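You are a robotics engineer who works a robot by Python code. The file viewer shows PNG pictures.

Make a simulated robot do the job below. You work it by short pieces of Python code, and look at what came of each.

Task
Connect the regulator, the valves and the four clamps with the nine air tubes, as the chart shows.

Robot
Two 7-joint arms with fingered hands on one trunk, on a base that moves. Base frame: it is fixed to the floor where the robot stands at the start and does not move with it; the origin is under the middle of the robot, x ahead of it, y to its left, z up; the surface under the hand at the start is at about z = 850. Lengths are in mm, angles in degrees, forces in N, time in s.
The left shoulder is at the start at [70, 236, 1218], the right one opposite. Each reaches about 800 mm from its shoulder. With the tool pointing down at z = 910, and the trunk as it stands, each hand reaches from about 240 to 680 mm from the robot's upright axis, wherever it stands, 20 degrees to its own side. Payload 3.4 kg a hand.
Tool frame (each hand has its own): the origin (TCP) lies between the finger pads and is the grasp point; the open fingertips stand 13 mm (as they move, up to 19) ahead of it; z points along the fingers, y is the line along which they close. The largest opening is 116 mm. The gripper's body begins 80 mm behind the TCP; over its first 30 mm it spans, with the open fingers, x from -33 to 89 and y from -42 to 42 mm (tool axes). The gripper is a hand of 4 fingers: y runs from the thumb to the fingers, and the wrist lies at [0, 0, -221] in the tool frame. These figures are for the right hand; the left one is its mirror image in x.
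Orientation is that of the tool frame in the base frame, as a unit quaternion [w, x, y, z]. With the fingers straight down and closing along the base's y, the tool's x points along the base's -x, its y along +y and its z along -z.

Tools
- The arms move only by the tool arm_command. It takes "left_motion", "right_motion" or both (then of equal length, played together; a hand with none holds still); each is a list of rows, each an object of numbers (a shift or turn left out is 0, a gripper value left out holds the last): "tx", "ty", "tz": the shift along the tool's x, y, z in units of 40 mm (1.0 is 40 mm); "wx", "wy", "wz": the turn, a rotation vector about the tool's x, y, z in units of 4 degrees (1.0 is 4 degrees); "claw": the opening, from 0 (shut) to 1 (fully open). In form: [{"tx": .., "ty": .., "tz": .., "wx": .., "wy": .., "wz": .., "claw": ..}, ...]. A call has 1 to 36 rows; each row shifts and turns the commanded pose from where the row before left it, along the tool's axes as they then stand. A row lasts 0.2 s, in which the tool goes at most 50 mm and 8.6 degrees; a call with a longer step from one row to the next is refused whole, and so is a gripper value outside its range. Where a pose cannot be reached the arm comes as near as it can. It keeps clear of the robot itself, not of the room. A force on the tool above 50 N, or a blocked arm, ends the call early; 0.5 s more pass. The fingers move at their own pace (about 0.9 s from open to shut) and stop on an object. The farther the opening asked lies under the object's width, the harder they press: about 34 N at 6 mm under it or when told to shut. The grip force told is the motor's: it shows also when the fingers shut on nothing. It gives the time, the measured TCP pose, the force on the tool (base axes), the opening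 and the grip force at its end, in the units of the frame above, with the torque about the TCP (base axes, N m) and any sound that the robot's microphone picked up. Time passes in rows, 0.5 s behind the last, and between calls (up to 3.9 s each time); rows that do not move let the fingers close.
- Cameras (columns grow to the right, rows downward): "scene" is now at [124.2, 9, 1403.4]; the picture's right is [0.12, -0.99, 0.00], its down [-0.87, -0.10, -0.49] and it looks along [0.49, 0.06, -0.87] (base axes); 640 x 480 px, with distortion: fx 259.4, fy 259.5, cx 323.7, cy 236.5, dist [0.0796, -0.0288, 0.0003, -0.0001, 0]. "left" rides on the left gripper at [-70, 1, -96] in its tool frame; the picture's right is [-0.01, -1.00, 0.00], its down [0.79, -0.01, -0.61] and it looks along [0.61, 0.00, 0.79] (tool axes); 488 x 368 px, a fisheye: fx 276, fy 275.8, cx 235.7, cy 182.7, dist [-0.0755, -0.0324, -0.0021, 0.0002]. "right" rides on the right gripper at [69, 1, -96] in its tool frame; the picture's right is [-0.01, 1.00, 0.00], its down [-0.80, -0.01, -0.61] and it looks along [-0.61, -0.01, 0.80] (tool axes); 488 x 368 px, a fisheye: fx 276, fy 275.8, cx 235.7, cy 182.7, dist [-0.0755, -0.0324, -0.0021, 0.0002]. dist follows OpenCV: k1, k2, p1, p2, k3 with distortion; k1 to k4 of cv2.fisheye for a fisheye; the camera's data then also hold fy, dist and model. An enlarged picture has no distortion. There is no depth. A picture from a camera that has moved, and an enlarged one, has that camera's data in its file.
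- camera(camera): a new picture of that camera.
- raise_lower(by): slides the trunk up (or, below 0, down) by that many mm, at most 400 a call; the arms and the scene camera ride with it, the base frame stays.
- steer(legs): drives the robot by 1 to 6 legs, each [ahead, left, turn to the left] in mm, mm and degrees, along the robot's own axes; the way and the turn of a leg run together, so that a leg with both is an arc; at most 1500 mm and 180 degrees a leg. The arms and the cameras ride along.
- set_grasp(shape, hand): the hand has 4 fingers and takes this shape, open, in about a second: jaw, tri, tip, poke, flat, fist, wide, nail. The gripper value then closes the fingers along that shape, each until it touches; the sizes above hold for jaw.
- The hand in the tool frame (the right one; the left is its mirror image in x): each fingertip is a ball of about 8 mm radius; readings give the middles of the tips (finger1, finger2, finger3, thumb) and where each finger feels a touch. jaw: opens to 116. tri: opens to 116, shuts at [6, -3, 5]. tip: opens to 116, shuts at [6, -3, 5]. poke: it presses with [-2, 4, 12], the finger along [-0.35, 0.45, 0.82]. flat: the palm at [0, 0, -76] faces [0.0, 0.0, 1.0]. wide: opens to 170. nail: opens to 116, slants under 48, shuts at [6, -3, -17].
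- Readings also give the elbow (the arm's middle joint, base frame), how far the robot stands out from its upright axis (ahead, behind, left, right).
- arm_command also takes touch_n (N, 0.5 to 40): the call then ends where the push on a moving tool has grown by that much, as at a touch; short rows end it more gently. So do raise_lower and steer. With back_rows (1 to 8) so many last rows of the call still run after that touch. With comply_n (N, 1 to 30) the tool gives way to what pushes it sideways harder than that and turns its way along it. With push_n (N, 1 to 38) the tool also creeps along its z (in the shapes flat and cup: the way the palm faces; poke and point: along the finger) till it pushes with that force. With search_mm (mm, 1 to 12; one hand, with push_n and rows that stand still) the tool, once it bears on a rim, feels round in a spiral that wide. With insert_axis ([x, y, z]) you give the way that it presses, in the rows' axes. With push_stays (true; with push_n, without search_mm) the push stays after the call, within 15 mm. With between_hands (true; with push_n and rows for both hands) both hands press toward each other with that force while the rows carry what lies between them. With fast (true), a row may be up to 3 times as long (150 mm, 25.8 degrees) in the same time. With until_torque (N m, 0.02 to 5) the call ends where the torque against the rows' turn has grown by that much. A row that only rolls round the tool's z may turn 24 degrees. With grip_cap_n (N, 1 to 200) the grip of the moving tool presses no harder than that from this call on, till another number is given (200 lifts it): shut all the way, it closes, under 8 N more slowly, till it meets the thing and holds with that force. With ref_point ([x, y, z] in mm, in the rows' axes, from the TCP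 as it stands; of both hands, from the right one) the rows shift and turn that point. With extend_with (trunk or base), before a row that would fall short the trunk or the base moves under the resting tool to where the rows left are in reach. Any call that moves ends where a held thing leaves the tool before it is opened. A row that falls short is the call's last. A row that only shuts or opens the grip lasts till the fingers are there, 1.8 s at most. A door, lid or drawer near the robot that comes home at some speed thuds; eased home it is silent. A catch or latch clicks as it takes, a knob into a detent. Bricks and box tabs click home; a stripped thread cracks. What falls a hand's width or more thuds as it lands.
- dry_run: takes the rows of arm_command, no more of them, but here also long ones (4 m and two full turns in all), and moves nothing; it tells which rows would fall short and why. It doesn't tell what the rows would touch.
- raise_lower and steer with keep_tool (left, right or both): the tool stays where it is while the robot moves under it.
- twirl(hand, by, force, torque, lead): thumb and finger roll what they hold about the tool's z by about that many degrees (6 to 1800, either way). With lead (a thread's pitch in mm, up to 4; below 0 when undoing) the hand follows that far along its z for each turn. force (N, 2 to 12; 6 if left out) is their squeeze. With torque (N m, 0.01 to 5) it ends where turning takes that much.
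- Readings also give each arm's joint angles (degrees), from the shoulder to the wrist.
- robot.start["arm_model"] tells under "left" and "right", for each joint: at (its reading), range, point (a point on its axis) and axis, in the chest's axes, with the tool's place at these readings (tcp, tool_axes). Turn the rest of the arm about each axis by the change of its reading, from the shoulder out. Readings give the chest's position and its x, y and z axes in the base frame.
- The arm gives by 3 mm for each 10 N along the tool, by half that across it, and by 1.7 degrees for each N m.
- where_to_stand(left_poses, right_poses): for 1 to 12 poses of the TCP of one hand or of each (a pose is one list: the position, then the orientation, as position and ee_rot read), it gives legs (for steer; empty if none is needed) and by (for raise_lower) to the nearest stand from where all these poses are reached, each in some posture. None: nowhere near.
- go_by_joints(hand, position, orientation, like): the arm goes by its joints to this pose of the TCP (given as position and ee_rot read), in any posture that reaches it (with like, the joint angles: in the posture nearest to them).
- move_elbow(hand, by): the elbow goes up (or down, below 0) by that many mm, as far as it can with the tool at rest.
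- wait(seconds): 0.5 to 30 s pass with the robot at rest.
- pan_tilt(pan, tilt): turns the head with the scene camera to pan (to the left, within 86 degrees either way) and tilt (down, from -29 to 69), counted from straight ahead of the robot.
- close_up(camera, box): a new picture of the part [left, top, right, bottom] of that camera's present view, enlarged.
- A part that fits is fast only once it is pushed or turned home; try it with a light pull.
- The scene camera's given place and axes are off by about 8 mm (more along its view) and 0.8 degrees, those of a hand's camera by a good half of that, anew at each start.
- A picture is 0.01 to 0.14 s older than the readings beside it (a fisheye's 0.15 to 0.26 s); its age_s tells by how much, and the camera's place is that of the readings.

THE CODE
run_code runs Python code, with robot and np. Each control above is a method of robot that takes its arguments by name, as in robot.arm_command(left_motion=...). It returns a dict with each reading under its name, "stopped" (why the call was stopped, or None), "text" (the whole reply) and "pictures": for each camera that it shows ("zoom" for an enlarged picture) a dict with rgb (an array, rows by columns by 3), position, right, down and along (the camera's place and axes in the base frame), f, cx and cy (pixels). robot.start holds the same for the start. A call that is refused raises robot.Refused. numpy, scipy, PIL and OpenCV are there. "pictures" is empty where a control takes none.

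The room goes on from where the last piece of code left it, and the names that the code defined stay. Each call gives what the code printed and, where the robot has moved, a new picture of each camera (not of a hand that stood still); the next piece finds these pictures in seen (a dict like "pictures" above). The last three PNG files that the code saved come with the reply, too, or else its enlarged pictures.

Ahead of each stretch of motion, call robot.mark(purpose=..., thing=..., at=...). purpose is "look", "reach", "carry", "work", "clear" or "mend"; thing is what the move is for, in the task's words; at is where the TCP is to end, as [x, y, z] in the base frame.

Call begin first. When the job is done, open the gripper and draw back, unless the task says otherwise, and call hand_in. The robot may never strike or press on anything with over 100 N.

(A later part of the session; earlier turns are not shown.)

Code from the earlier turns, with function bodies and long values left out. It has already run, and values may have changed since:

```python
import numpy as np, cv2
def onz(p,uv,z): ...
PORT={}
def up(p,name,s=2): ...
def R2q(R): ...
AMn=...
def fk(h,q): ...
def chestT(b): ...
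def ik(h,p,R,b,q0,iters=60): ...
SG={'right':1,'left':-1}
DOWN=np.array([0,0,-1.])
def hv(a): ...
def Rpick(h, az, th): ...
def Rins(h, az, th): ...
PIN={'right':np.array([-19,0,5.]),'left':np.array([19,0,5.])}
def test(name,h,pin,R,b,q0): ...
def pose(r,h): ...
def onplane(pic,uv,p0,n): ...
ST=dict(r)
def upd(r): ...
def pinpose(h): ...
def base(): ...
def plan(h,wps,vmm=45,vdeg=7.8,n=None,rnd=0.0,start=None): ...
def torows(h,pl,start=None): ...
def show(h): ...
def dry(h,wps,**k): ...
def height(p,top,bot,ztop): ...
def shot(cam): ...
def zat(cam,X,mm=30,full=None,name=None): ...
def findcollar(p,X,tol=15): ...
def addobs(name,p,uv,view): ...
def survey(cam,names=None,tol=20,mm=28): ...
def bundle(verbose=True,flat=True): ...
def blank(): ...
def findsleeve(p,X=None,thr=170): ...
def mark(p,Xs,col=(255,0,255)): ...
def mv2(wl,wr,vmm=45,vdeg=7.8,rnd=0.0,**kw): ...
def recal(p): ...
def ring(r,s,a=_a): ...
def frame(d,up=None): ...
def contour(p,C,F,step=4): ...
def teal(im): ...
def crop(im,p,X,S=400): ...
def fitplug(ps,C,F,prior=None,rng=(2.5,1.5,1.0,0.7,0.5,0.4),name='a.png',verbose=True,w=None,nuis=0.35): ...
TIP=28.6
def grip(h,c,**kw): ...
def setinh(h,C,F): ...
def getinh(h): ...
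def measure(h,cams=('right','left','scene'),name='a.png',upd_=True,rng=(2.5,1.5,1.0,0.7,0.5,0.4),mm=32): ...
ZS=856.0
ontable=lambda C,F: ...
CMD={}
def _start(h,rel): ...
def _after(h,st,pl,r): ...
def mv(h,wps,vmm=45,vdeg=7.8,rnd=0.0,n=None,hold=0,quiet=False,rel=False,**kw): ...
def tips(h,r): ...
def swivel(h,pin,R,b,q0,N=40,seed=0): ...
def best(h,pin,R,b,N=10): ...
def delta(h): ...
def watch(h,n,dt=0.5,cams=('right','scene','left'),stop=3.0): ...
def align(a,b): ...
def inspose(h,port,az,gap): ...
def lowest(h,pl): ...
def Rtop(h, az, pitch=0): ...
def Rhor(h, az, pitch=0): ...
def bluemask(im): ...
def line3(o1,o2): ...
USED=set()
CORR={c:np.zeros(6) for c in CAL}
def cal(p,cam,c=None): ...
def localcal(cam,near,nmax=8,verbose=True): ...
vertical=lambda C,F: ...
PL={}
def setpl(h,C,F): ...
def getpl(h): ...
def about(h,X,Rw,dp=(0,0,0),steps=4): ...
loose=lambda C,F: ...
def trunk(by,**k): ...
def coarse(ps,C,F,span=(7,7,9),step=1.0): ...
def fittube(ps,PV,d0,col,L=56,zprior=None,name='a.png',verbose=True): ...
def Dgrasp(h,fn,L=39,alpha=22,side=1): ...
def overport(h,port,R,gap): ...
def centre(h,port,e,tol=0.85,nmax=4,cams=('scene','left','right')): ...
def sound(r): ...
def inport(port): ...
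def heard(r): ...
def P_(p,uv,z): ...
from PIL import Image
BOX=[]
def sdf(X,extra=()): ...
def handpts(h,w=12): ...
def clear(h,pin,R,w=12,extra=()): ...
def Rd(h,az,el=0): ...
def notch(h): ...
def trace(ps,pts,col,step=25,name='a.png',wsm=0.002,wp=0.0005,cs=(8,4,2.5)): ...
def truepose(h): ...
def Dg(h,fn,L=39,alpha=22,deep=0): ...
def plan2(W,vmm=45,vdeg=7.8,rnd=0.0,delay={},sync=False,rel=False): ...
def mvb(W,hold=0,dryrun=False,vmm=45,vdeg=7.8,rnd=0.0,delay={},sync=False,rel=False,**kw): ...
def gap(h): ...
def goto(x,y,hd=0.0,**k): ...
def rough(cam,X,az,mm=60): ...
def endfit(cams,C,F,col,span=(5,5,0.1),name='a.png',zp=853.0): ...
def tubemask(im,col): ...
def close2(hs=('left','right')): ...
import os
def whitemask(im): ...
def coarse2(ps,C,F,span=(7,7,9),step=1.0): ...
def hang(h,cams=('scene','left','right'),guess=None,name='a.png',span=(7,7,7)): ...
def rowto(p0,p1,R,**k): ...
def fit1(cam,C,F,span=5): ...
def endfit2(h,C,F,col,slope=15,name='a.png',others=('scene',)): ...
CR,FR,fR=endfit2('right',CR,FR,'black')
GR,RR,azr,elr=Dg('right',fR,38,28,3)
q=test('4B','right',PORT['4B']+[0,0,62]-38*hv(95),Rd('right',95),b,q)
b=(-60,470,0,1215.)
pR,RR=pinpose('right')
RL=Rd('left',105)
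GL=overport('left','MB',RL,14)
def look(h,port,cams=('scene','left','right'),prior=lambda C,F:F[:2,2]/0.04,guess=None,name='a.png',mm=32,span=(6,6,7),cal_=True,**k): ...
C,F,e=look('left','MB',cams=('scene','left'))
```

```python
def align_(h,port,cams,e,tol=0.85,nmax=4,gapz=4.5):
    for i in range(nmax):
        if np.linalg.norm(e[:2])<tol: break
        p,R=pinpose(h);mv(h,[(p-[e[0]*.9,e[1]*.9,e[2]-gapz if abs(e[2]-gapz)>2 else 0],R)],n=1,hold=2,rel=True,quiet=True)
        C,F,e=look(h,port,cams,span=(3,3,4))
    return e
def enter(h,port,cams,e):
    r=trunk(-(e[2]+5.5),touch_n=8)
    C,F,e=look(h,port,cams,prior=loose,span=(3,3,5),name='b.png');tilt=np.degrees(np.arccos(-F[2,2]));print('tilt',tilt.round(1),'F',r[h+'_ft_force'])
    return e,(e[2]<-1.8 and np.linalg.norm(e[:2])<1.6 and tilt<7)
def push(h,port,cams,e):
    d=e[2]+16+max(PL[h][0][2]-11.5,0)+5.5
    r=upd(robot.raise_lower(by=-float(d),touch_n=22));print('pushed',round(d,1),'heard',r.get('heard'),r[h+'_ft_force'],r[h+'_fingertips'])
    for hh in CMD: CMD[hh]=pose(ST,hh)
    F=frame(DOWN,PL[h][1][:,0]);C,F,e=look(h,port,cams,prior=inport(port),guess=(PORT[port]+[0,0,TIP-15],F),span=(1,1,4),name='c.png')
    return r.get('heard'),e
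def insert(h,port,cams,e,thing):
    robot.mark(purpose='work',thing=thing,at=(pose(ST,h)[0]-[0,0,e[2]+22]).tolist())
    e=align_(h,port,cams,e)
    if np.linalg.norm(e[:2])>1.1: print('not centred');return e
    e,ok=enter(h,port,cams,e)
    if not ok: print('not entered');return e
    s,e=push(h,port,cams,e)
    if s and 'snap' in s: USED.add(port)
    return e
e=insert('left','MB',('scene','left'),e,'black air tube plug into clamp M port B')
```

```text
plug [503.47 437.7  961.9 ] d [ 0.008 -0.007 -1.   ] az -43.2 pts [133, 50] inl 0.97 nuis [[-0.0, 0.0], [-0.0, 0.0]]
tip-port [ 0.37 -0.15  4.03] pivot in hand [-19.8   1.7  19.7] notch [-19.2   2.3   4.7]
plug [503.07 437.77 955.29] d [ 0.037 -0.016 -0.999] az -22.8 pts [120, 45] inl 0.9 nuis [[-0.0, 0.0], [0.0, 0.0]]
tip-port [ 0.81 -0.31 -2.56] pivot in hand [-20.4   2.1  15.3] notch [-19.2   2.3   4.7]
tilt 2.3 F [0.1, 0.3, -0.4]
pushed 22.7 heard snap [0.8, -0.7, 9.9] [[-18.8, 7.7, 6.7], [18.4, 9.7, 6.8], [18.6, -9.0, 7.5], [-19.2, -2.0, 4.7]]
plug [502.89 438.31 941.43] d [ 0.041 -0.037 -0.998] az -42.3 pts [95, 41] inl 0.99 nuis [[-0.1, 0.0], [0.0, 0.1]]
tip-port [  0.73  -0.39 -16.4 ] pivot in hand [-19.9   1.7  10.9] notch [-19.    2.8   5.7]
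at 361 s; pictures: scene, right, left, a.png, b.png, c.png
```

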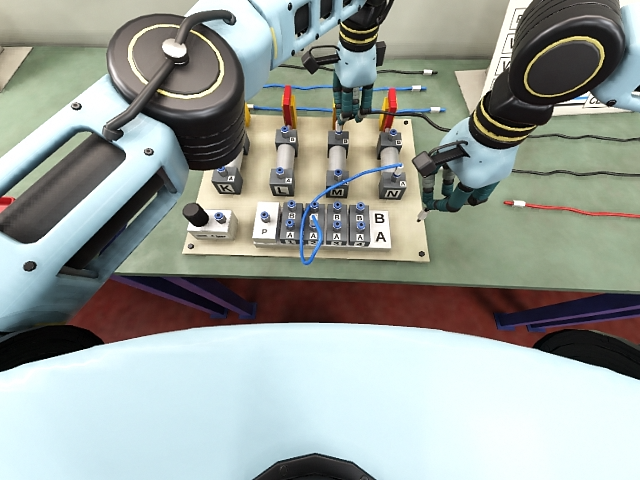

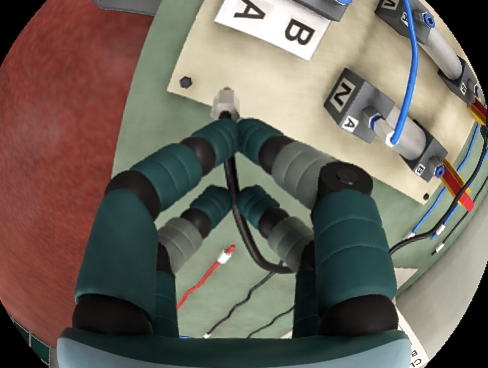

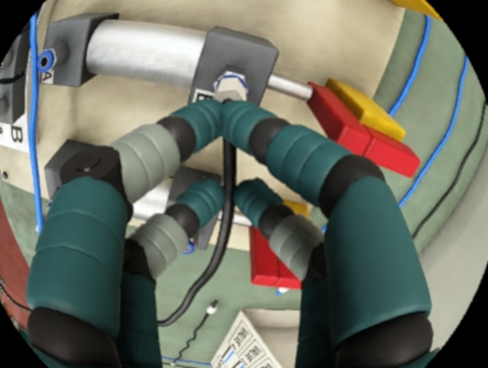

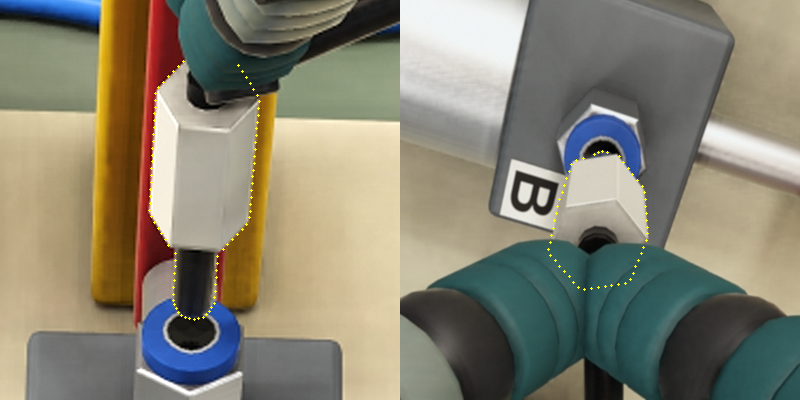

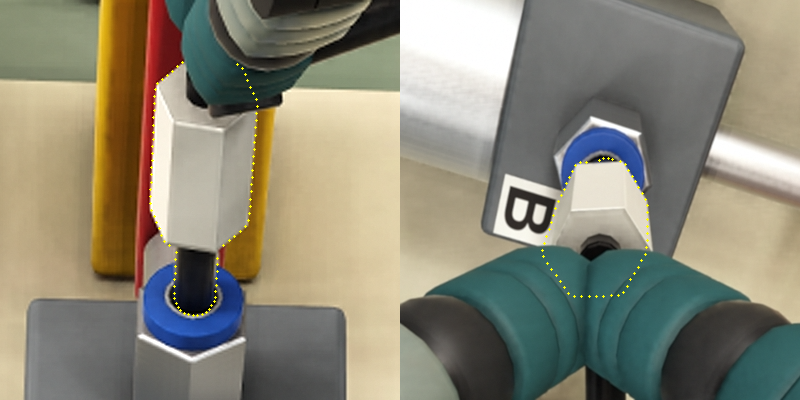

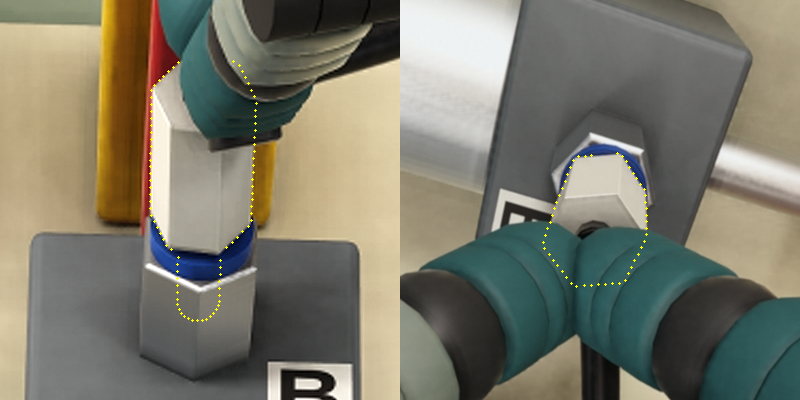

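```python
def release(h,thing,up_=None,claw=0.15):
    by=1215-base()[3] if up_ is None else up_
    robot.mark(purpose='clear',thing=thing,at=(pose(ST,h)[0]+[0,0,by]).tolist())
    upd(robot.arm_command(**{h+'_motion':[{'claw':claw}]}));r=trunk(by)
    for hh in CMD: CMD[hh]=pose(ST,hh)
    if r.get('heard'): print('heard',r['heard'])
release('left','black air tube at clamp M port B')
PL['right']=(np.array([20.,0,18]),frame(DOWN));RR=Rd('right',97);GR=overport('right','4B',RR,11)
robot.mark(purpose='carry',thing='black air tube plug to valve 4 port B',at=(GR-RR@PIN['right']).tolist())
r=mvb({'left':[(np.array([492,425,1040.]),Rd('left',95))],'right':[(GR+[0,-5,25],RR),(GR,RR)]},vmm=35,rnd=0.4,sync=True,hold=3)
C,F,e=look('right','4B')
```

```text
left pinch [ 490.5  427.  1042.1] z [ 0.003  0.003 -1.   ] F [0.0, -0.6, 0.1] w 18.9 gf 0.1 q [103.6, -3.7, -103.2, 49.0, -70.9, 88.4, 55.9] elbow [271.8, 664.6, 1272.9]
  err [-1.5  2.   2.2] gap 33.8
right pinch [319.3 360.1 989.7] z [ 0.004  0.004 -1.   ] F [0.1, -0.9, -0.7] w 0.1 gf 11.6 q [106.0, 38.6, -104.9, 120.8, 98.1, -79.3, 73.2] elbow [232.9, 88.7, 1272.7]
  err [-0.2  1.5  0.8] gap 18.6
plug [311.15 400.39 966.87] d [ 0.005 -0.005 -1.   ] az -47.8 pts [83, 82, 66] inl 0.91 nuis [[-0.0, -0.0], [-0.0, 0.1], [0.0, -0.1]]
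tip-port [-3.44  2.94 11.92] pivot in hand [22.  -3.4 18. ] notch [18.9  1.4  5.9]
at 369 s; pictures: scene, right, left, a.png
```

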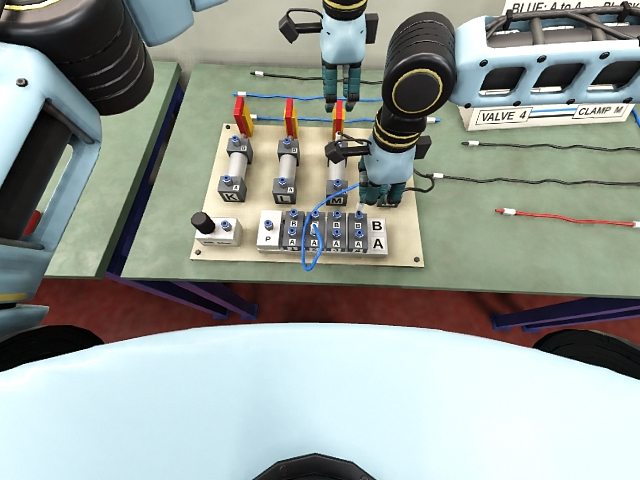

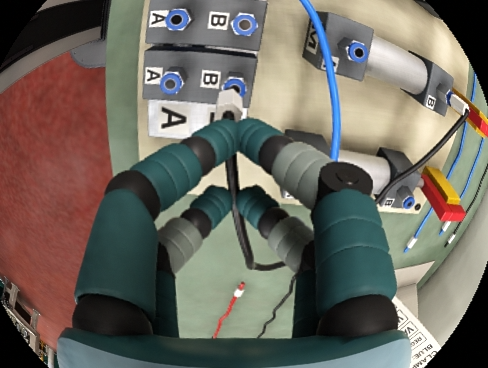

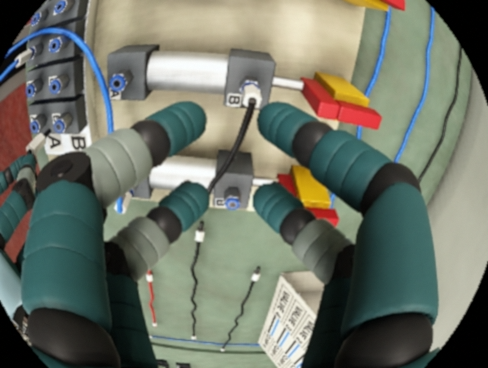

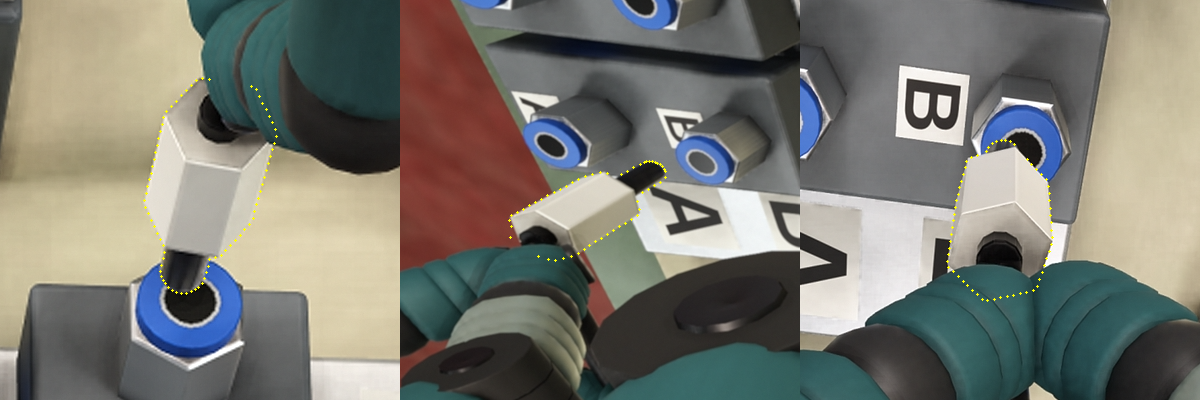

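```python
def azof(h): 
    x=pose(ST,h)[1][:,0]*SG[h];return np.degrees(np.arctan2(x[1],x[0]))
def yawfix(h,port,e,daz,dy,gapz=5,el=0):
    p,R=pose(ST,h);piv=p+R@PL[h][0]-[e[0],e[1],e[2]-gapz];R2=Rd(h,azof(h)+daz,el);tcp=piv-R2@(PL[h][0]+[0,dy,0])
    mv(h,[(tcp+R2@PIN[h],R2)],hold=3,rel=True,quiet=True);PL[h]=(PL[h][0]+[0,dy,0],PL[h][1])
yawfix('right','4B',e,16,3.0,6)
C,F,e=look('right','4B',span=(4,4,4))
```

```text
plug [313.47 396.78 963.57] d [ 0.005  0.001 -1.   ] az 5.8 pts [94, 73, 66] inl 0.9 nuis [[-0.0, 0.1], [-0.0, 0.1], [0.1, -0.0]]
tip-port [-1.1  -0.5   8.61] pivot in hand [23.  -1.4 14.5] notch [18.9  1.4  5.9]
at 375 s; pictures: scene, right, a.png
```

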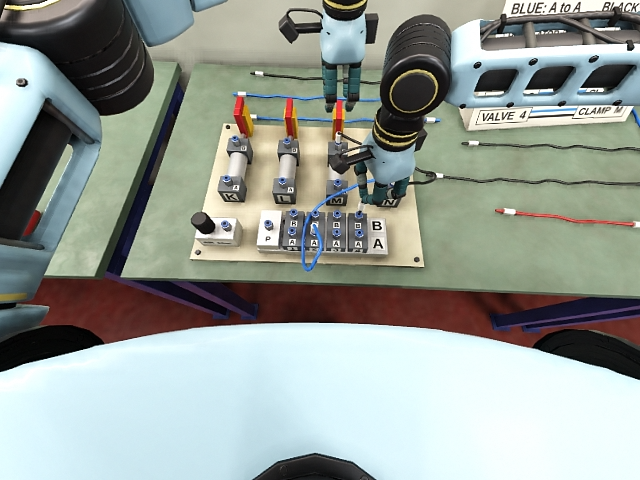

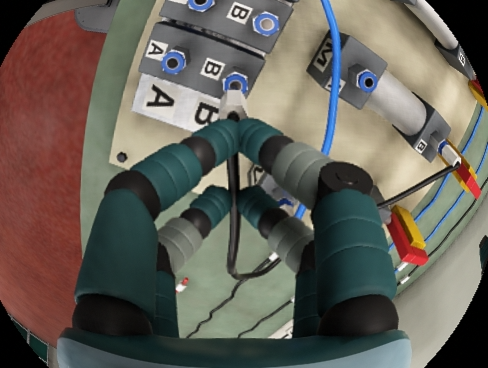

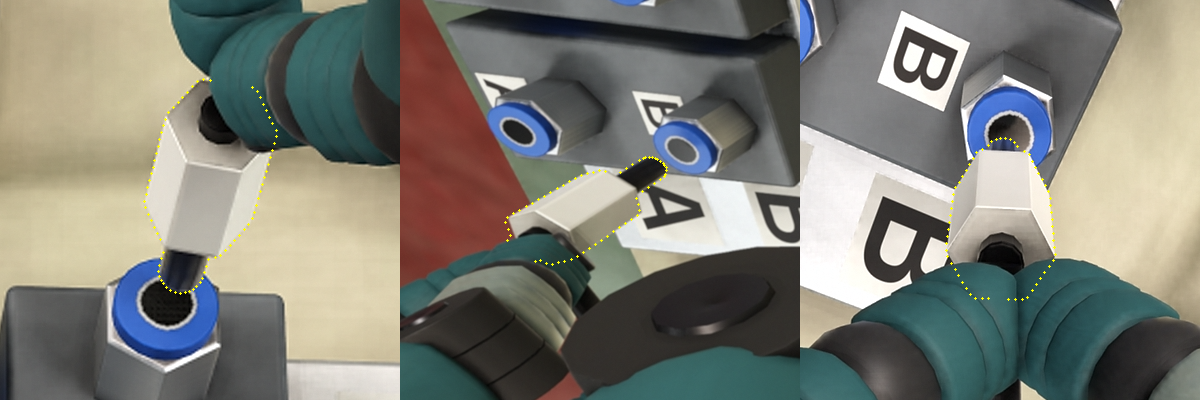

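```python
yawfix('right','4B',e,10,1.2,6,el=-14)
C,F,e=look('right','4B',span=(4,4,4))
p0,R0=pose(ST,'right');print('notch - plug axis',(p0+R0@notch('right')-C)[:2].round(1))
if np.linalg.norm((p0+R0@notch('right')-C)[:2])<3.6: e=insert('right','4B',('scene','left','right'),e,'black air tube plug into valve 4 port B')
```

```text
plug [313.99 397.09 960.91] d [-0.002 -0.002 -1.   ] az -139.6 pts [95, 70, 88] inl 0.89 nuis [[-0.0, -0.1], [-0.0, 0.0], [-0.0, -0.1]]
tip-port [-0.8  -0.26  5.96] pivot in hand [20.7  0.2 14.3] notch [18.9  1.4  5.9]
notch - plug axis [0.9 0.9]
plug [314.32 397.4  951.98] d [ 0.012 -0.002 -1.   ] az -7.2 pts [87, 76, 87] inl 0.86 nuis [[-0.2, 0.1], [0.0, 0.1], [-0.0, 0.1]]
tip-port [-0.06  0.06 -2.97] pivot in hand [21.7 -0.2 13.3] notch [18.9  1.4  5.9]
tilt 0.7 F [-1.7, 0.4, 0.8]
pushed 20.3 heard snap [0.0, -1.0, 14.6] [[19.6, 7.1, 5.8], [-19.4, 9.5, 7.4], [-19.1, -9.5, 6.6], [18.5, -3.2, 5.0]]
plug [314.32 397.8  938.67] d [ 0.021 -0.022 -1.   ] az -46.1 pts [62, 52, 71] inl 0.94 nuis [[0.0, 0.0], [-0.0, -0.0], [0.1, 0.0]]
tip-port [  0.2   -0.13 -16.27] pivot in hand [21.8  0.6 10. ] notch [19.   1.9  5.4]
at 379 s; pictures: scene, right, left, a.png, b.png, c.png
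```

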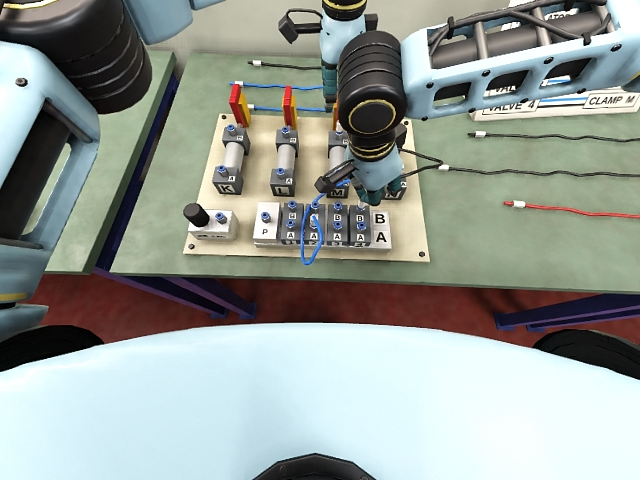

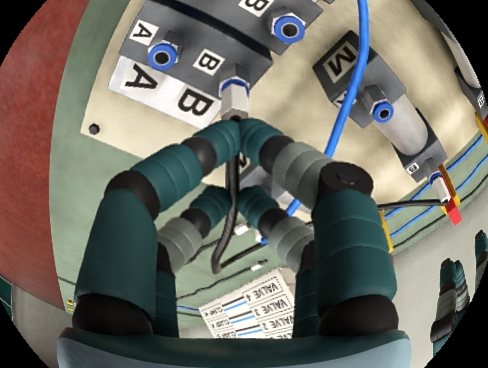

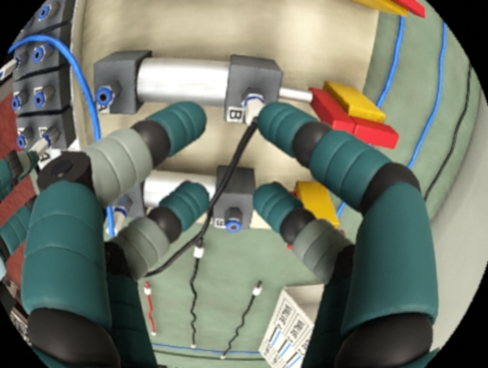

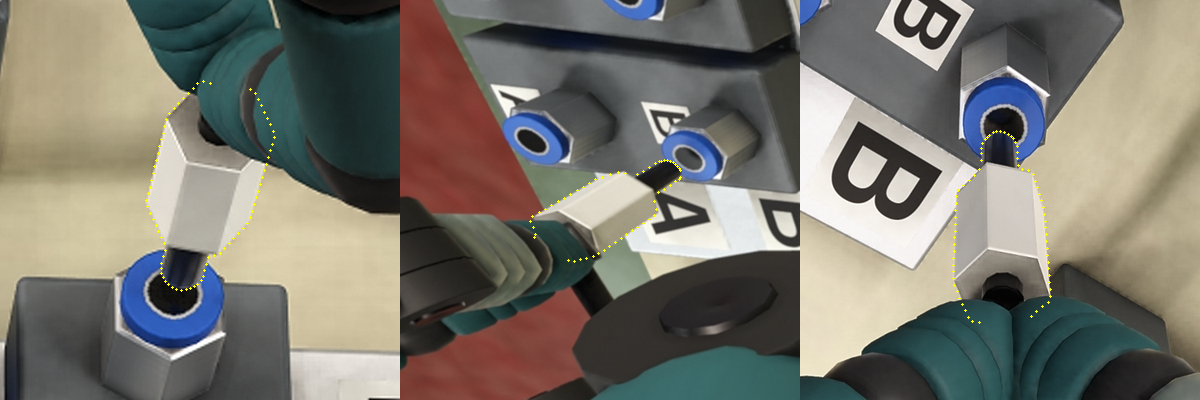

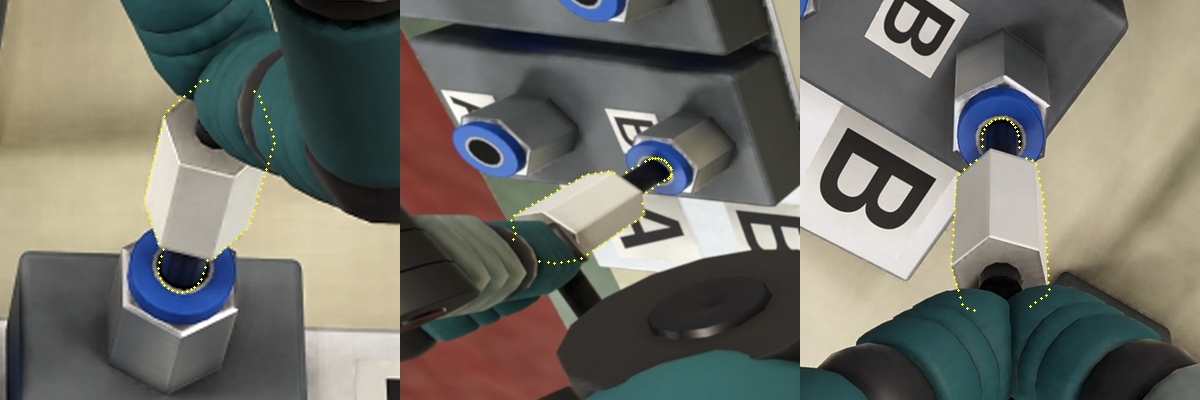

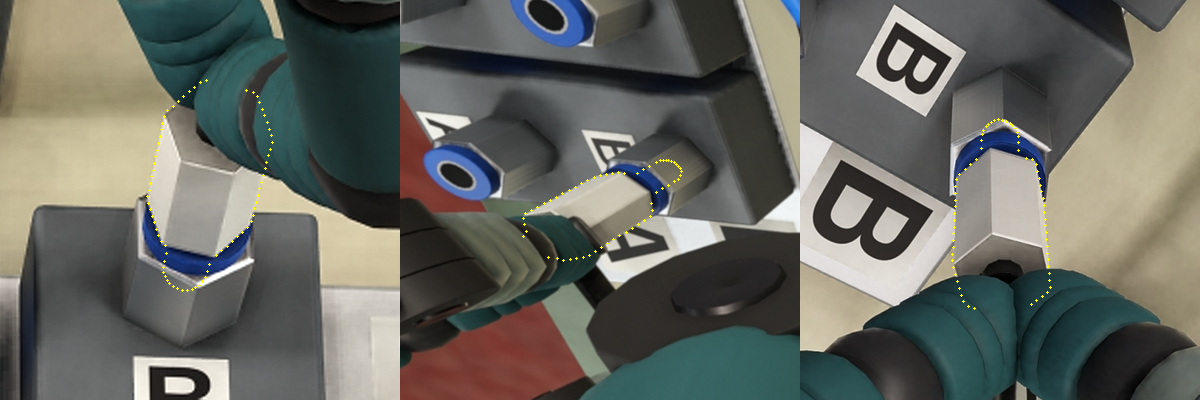

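```python
release('right','black air tube at valve 4 port B',up_=60)
print(base(),USED)
localcal('scene',PORT['LB'],8)
s=shot('scene');up(s,'a.png',2)
```

```text
(-61.6, 473.4, 0.2, 1242.8) {'2A', 'MB', '4B', 'NA'}
scene ['LB', 'LA', 'KB', 'MA', 'KA', '1B', '2B', 'P'] [-0.  -0.1  0.1  0.4  0.2 -0.2] rms 0.1
at 383 s; pictures: scene, right, left, a.png
```

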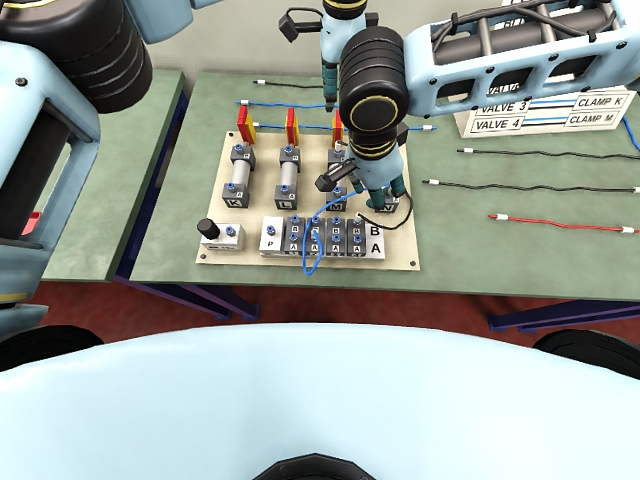

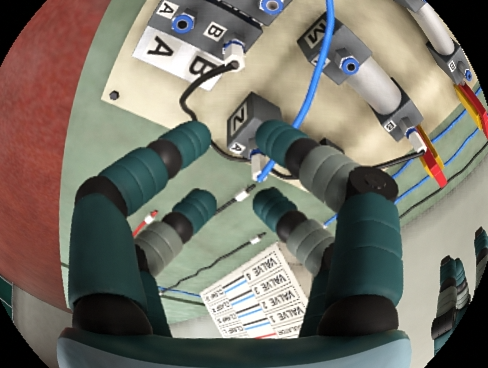

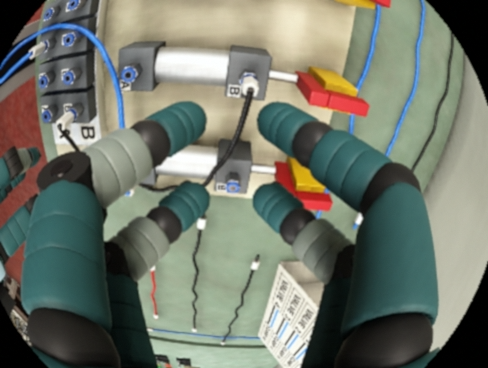

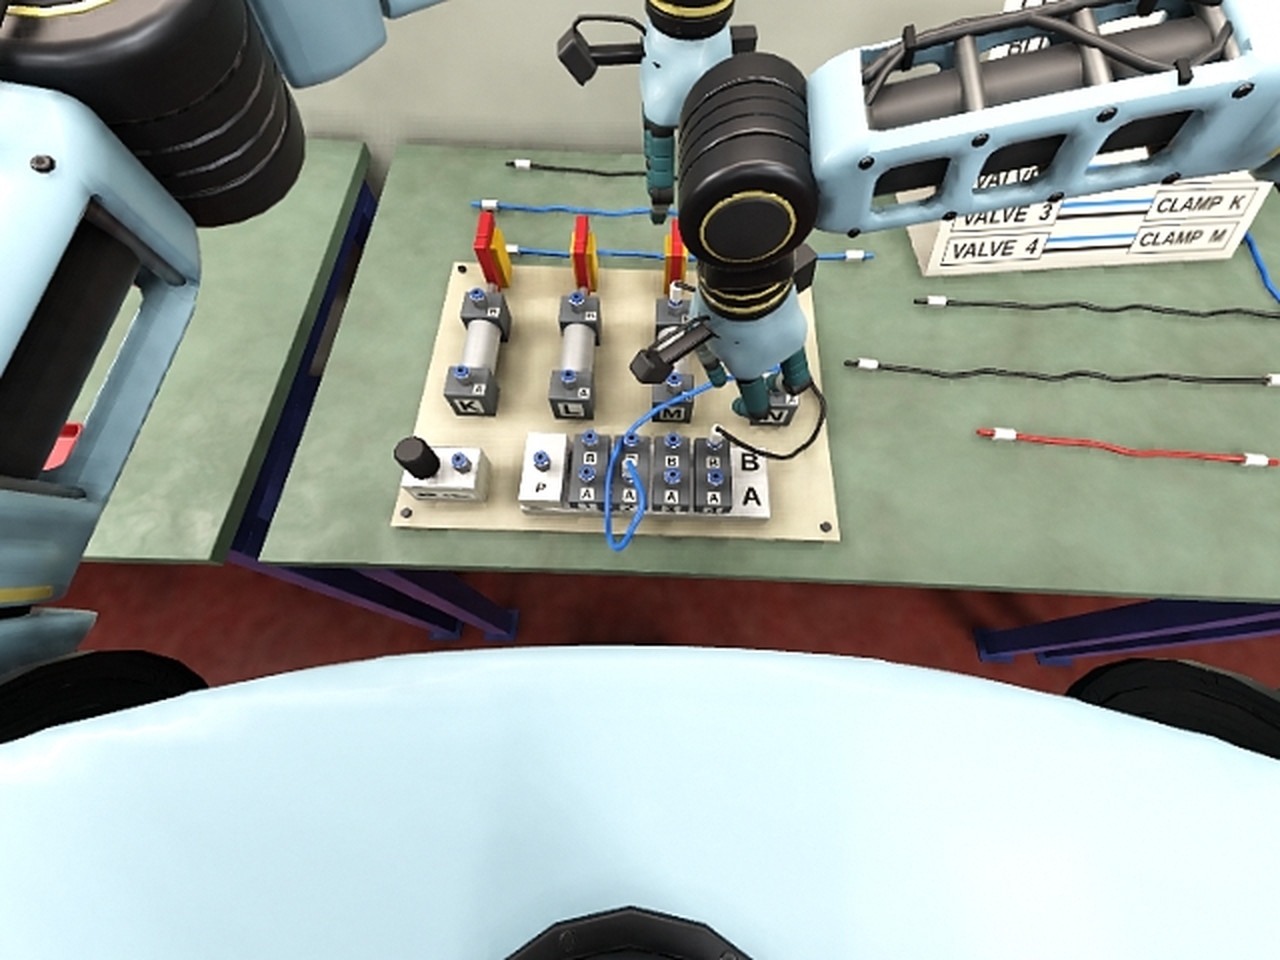

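```python
def P7(h,pin,R): return [*map(float,np.array(pin)-R@PIN[h]),*map(float,R2q(R))]
for x,xl in ((652,657),(736,742),(800,830)):
    r=robot.where_to_stand(left_poses=[P7('left',(xl,600,868),Rd('left',90,5))],right_poses=[P7('right',(x,225,856),Rd('right',270,30))]);print(x,r['text'][:400])
up(zat('left',(600,450,900),120),'a.png',2)
up(zat('scene',(640,640,880),110),'b.png',1)
print(robot.start['arm_model']['left'].keys() if isinstance(robot.start['arm_model']['left'],dict) else '')
```

```text
652 legs: [[150.0, 0.0, 0.0]]
by: -100.0
736 legs: None
by: None
800 legs: None
by: None
dict_keys(['at', 'range', 'point', 'axis', 'slides', 'tcp', 'tool_axes'])
at 383 s; pictures: scene, a.png, b.png
```

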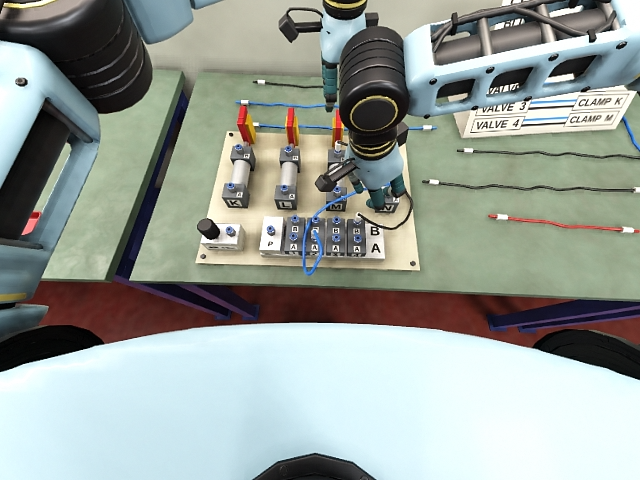

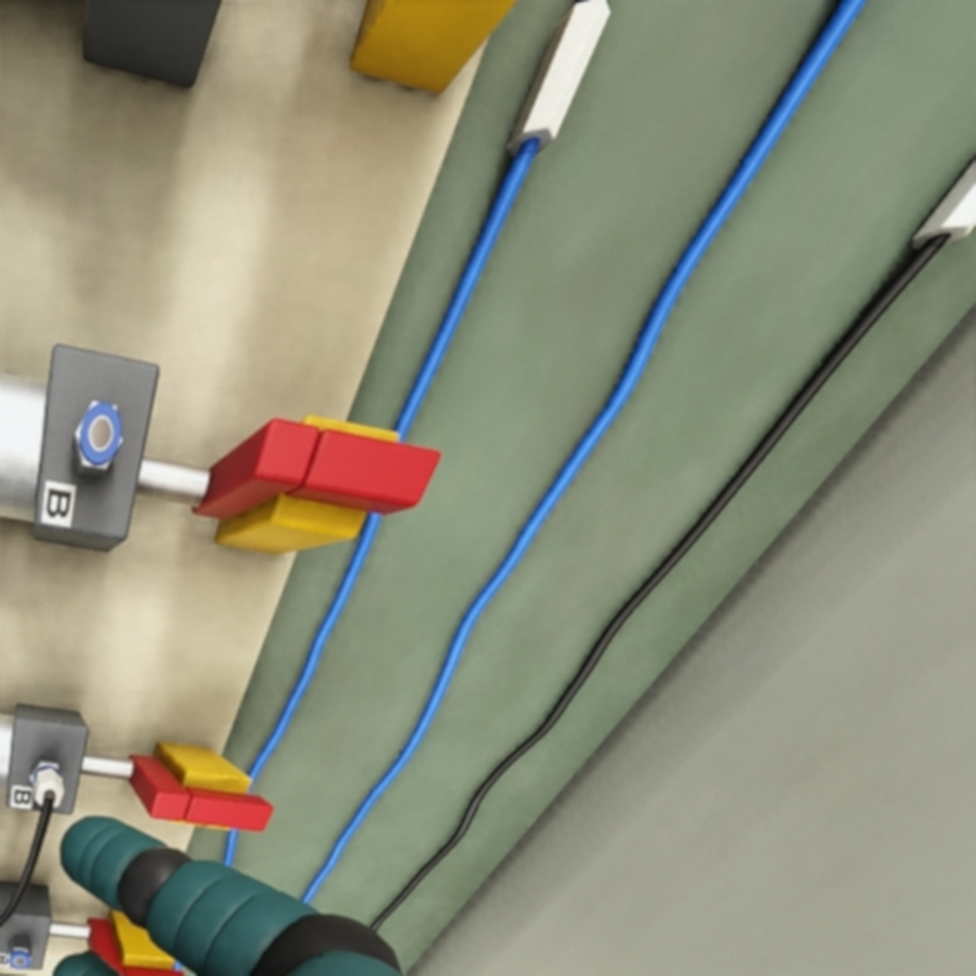

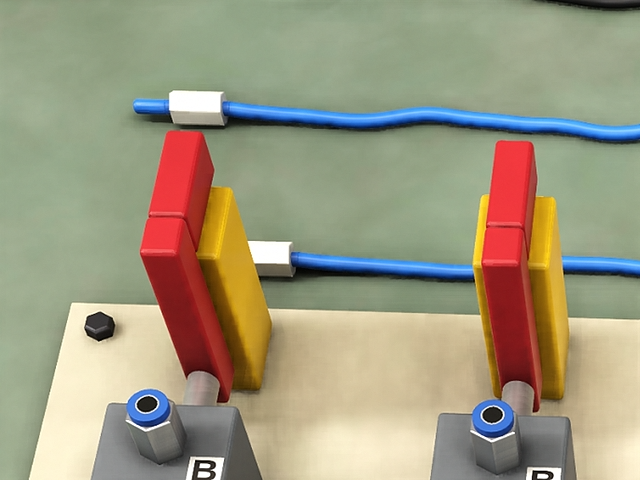

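```python
def q_(L=None,R_=None):
    k={}
    if L: k['left_poses']=[P7('left',*a) for a in L]
    if R_: k['right_poses']=[P7('right',*a) for a in R_]
    return robot.where_to_stand(**k)['text'].replace('\n',' ')
for x in (680,700,720,740,770,800,830):
    print(x,'R',q_(R_=[((x,240,856),Rd('right',270,20))]),'| L',q_(L=[((x,650,856),Rd('left',90,20))]),'| both',q_([((x,640,868),Rd('left',90,5))],[((x,225,856),Rd('right',270,20))]))
for x in (740,800): print(x,'R yaw',q_(R_=[((x,215,856),Rd('right',305,35))]))
print(AMn['right']['rng'].T,robot.start['arm_model']['right']['point'])
```

```text
680 R legs: [[150.0, 0.0, 0.0], [0.0, 0.0, 30.0]] by: 0.0 | L legs: [[150.0, 0.0, 0.0], [0.0, 0.0, -30.0]] by: 0.0 | both legs: [[150.0, 0.0, 0.0]] by: -100.0
700 R legs: [[150.0, 0.0, 0.0], [0.0, 0.0, 30.0]] by: 0.0 | L legs: [[150.0, -75.0, 0.0], [0.0, 0.0, -30.0]] by: 0.0 | both legs: [[150.0, 0.0, 0.0]] by: -100.0
720 R legs: [[150.0, 0.0, 0.0], [0.0, 0.0, 30.0]] by: -100.0 | L legs: [[150.0, 0.0, 0.0], [0.0, 0.0, -30.0]] by: -100.0 | both legs: None by: None
740 R legs: [[150.0, 0.0, 0.0], [0.0, 0.0, 30.0]] by: -100.0 | L legs: [[150.0, 0.0, 0.0], [0.0, 0.0, -60.0]] by: 0.0 | both legs: None by: None
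770 R legs: [[150.0, 0.0, 0.0], [0.0, 0.0, 60.0]] by: -100.0 | L legs: [[150.0, 0.0, 0.0], [0.0, 0.0, -60.0]] by: -100.0 | both legs: None by: None
800 R legs: [[150.0, -75.0, 0.0], [0.0, 0.0, 60.0]] by: -100.0 | L legs: [[150.0, 75.0, 0.0], [0.0, 0.0, -60.0]] by: -100.0 | both legs: None by: None
830 R legs: [[150.0, -75.0, 0.0], [0.0, 0.0, 60.0]] by: -100.0 | L legs: [[150.0, 75.0, 0.0], [0.0, 0.0, -60.0]] by: -100.0 | both legs: None by: None
740 R yaw legs: [[150.0, 0.0, 0.0], [0.0, 0.0, 15.0]] by: -100.0
800 R yaw legs: [[150.0, 0.0, 0.0], [0.0, 0.0, 30.0]] by: -100.0
[[ -66.  -23. -147.    2. -164. -115. -172.]
 [ 170.  147.  147.  144.  164.  115.  172.]] [[67.1, -169.8, 0.2], [67.1, -236.7, 0.1], [137.1, -273.9, 21.2], [306.8, -338.9, 88.0], [311.4, -254.6, 143.9], [269.0, -72.5, 231.4], [269.2, -72.5, 176.4]]
at 383 s; pictures: scene
```

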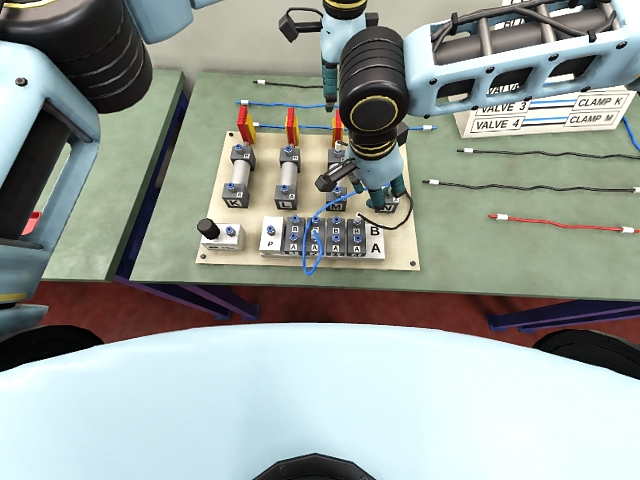

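```python
def tablefit(cam,C,F,col,name='a.png',L=40):
    C,F=fit1(cam,C,F);i1=np.array(Image.open('t.png'));PV=C-14*F[:,2]
    fn=fittube([zat(cam,PV-F[:,2]*20,42)],PV,-F[:,2],col,L=L,zprior=853.3,name='t.png');i2=np.array(Image.open('t.png'));os.remove('t.png')
    if name:
        H=max(i1.shape[0],i2.shape[0]);im=np.hstack([np.pad(i,((0,H-i.shape[0]),(0,0),(0,0))) for i in(i1,i2)]);Image.fromarray(cv2.resize(im,None,fx=0.7,fy=0.7,interpolation=cv2.INTER_AREA)).save(name)
    return C,F,fn
CR,FR=rough('scene',onz(s,(428,128),ZS),-90,40);CR,FR,fR=tablefit('scene',CR,FR,'blue')
GR,RR,azr,_=Dg('right',fR,20,0);RR=Rd('right',azr,30);GR[2]=856;print(GR,azr)
for c in 'KLMN': BOX[[2,5,8,11]['KLMN'.index(c)]]=(np.r_[PORT[c+'B'][:2]+[78,-2],907],np.array([28,16,49]))
print(clear('right',GR,RR,13),clear('left',np.array([657,597,868.]),Rd('left',90,5),15))
robot.mark(purpose='reach',thing='blue air tube behind the plate, right end',at=(GR-RR@PIN['right']).tolist())
r=goto(78,455)
W={'right':[(np.array([560,270,1040.]),Rd('right',195,10),0.11),(GR+[0,25,100],RR),(GR-RR[:,2]*25,RR)],'left':[(np.array([650,590,1010.]),Rd('left',90,8),0.13)]}
mvb(W,rnd=0.5,sync=True,dryrun=True)
```

```text
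tube [[650.5, 191.6, 856.1], [650.7, 210.5, 854.2], [650.1, 229.4, 854.0], [650.1, 229.4, 854.0]] cost -2.45
[650.69638574 211.45070188 856.        ] -90.49685755502279
(np.float64(21.82513011587954), np.float64(2.164101615137838)) (np.float64(12.074032815233664), np.float64(14.68477879236707))
base (77.4, 453.9, 0.1, 1240.4) gaps 33.8 33.4 None
24 rows
every row is in reach
left fingertips at the last pose, as now bent (base frame): [[632.0, 627.0, 1020.0], [632.0, 589.0, 1015.0], [666.0, 589.0, 1015.0], [666.0, 627.0, 1019.0]]
right fingertips at the last pose, as now bent (base frame): [[633.0, 192.0, 901.0], [633.0, 225.0, 882.0], [667.0, 225.0, 883.0], [667.0, 193.0, 901.0]]
at 385 s; pictures: scene, right, left, a.png
```

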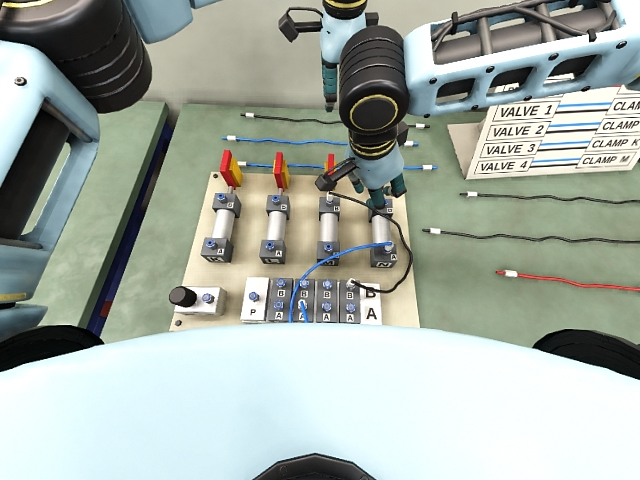

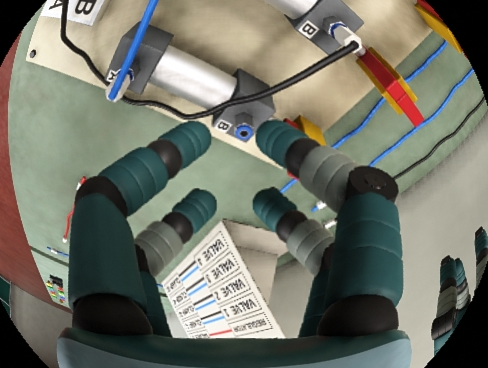

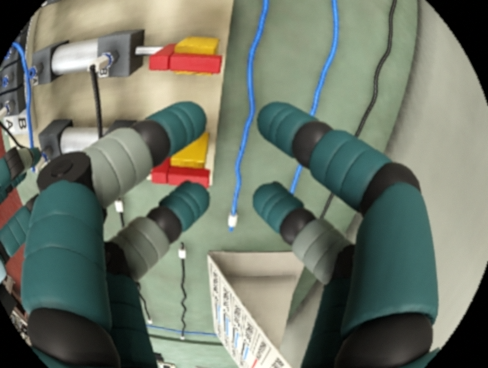

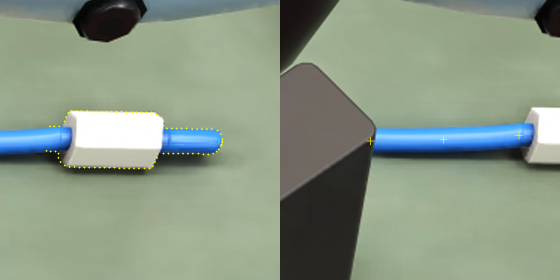

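```python
r=mvb(W,rnd=0.5,sync=True,hold=2)
CORR['left']=np.zeros(6);CORR['right']=np.zeros(6)
CR,FR,fR=tablefit('right',CR,FR,'blue');print(fR(20)-GR)
```

```text
right pinch [649.7 223.1 877.8] z [-0.006 -0.5   -0.866] F [0.1, -0.5, -0.8] w 13.1 gf 0.1 q [86.0, 16.4, -115.8, 57.7, 79.2, -86.0, -133.8] elbow [413.4, 168.2, 1210.9]
  err [-1.1 -0.9  0.2] gap 28.3
left pinch [ 648.9  590.3 1009.6] z [-0.001  0.14  -0.99 ] F [-0.7, 0.1, 0.3] w 14.9 gf 0.1 q [103.0, 20.6, -111.8, 67.9, -78.0, 84.6, 44.0] elbow [409.0, 758.0, 1292.2]
  err [-1.1  0.3 -0.4] gap 30.2
tube [[652.6, 192.0, 856.1], [652.6, 210.9, 854.1], [653.2, 229.8, 852.2], [653.2, 229.8, 852.2]] cost -2.68
[ 1.93708377  0.44285185 -2.03846403]
at 391 s; pictures: scene, right, left, a.png
```

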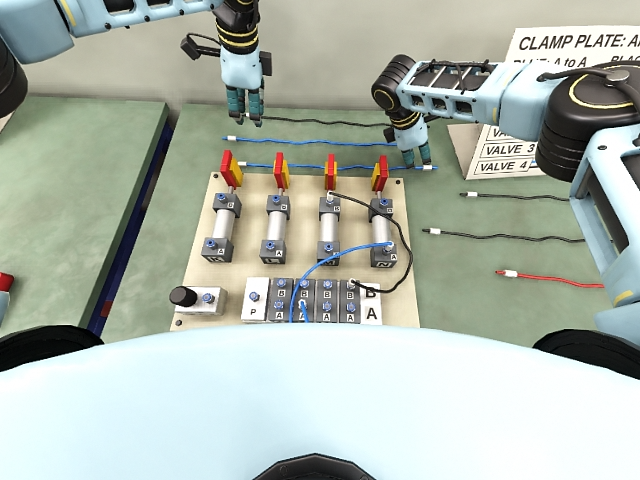

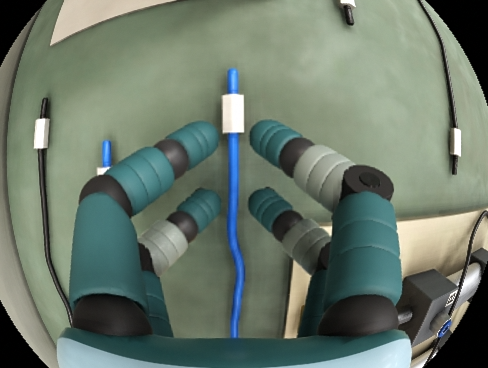

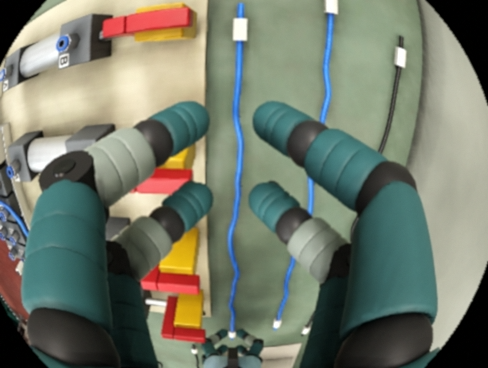

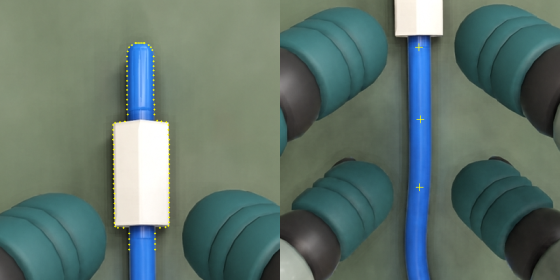

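```python
def bite1(h,fn,R,L=20):
    G=fn(L);G[2]=855.9
    mvb({h:[(G-R[:,2]*4,R),(G,R)]},vmm=13,rel=True)
    r=upd(robot.arm_command(**{h+'_motion':[{'claw':0.0}]},grip_cap_n=3));CMD[h]=pose(ST,h);print('bite gap',gap(h),r[h+'_ft_force']);return pinpose(h)[0]
pR=bite1('right',fR,RR)
robot.mark(purpose='carry',thing='blue air tube, right end raised so the left end can be gripped',at=(pose(ST,'right')[0]+[0,6,175]).tolist())
r=mvb({'right':[(pR+[0,0,12],RR)]},vmm=8,dryrun=False) if 0 else None
def lift_rows(h,wps,first=(4,9,16),**k):
    # soft start: a few short rows straight up, then the path
    p,R=CMD[h];pin=p+R@PIN[h];z=np.cumsum(first);pl=[(p+[0,0,d],R,None) for d in z]
    pl+=plan(h,wps,start=(pin+[0,0,z[-1]],R),**k);return pl
def runpl(PLs,hold=0,**kw):
    rows={h:torows(h,pl,CMD[h]) for h,pl in PLs.items()};n=max(len(r) for r in rows.values())+hold
    rows={h:r+[{} for _ in range(n-len(r))] for h,r in rows.items()}
    for i in range(0,n,36):
        r=upd(robot.arm_command(**{h+'_motion':q[i:i+36] for h,q in rows.items()},**kw))
        for k in r:
            if 'reach' in k or 'stopped in' in k: print(k,r[k])
        if r.get('stopped'): break
    for h,pl in PLs.items():
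        CMD[h]=pose(ST,h) if r.get('stopped') else pl[-1][:2];show(h);print('  gap',gap(h))
    if r.get('heard'): print('heard',r['heard'])
    return r
def pl_(h,wps,**k): p,R=CMD[h];return plan(h,wps,start=(p+R@PIN[h],R),**k)
RL=Rd('left',90,8)
r=runpl({'right':lift_rows('right',[(pR+[0,6,175],RR)],vmm=30),'left':pl_('left',[(np.array([657,592,925.]),RL)],n=10)},hold=3)
CL,FL=rough('left',(657,640),90,50);CL,FL,fL=endfit2('left',CL,FL,'blue',slope=12)
GL,RL,azl,ell=Dg('left',fL,37.5,28,3);print(GL,azl,ell,clear('left',GL,RL,15))
```

```text
right pinch [653.5 211.6 857.6] z [-0.007 -0.501 -0.865] F [-0.9, -1.1, 0.2] w 13.1 gf 0.0 q [83.3, 16.1, -116.1, 54.3, 78.1, -83.5, -135.3] elbow [416.0, 169.6, 1197.5]
  err [ 0.9 -0.2  1.7] gap 28.3
bite gap 14.5 [0.1, 1.2, 1.5]
right pinch [ 653.5  217.9 1031.3] z [-0.007 -0.502 -0.865] F [-0.5, -0.5, 0.0] w 0.0 gf 3.0 q [102.1, 22.4, -111.1, 67.3, 84.4, -99.9, -138.0] elbow [407.6, 141.2, 1291.1]
  gap 13.5
left pinch [656.9 591.8 925.7] z [-0.001  0.14  -0.99 ] F [0.2, 0.1, 0.2] w 14.9 gf 0.1 q [93.4, 17.4, -114.4, 61.7, -81.9, 76.4, 42.9] elbow [415.3, 744.8, 1248.5]
  gap 31.7
scene offset [-1.1 -0.8 -0. ]
tube [[653.9, 610.5, 855.9], [653.8, 591.6, 854.5], [653.2, 572.6, 853.6], [652.4, 556.6, 853.2]] cost -2.48
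[653.25759801 574.66539597 851.05101479] 88.89915017391056 31.48146486528991 (np.float64(-11.830318624575138), np.float64(-2.837748621860783))
at 396 s; pictures: scene, right, left, a.png
```

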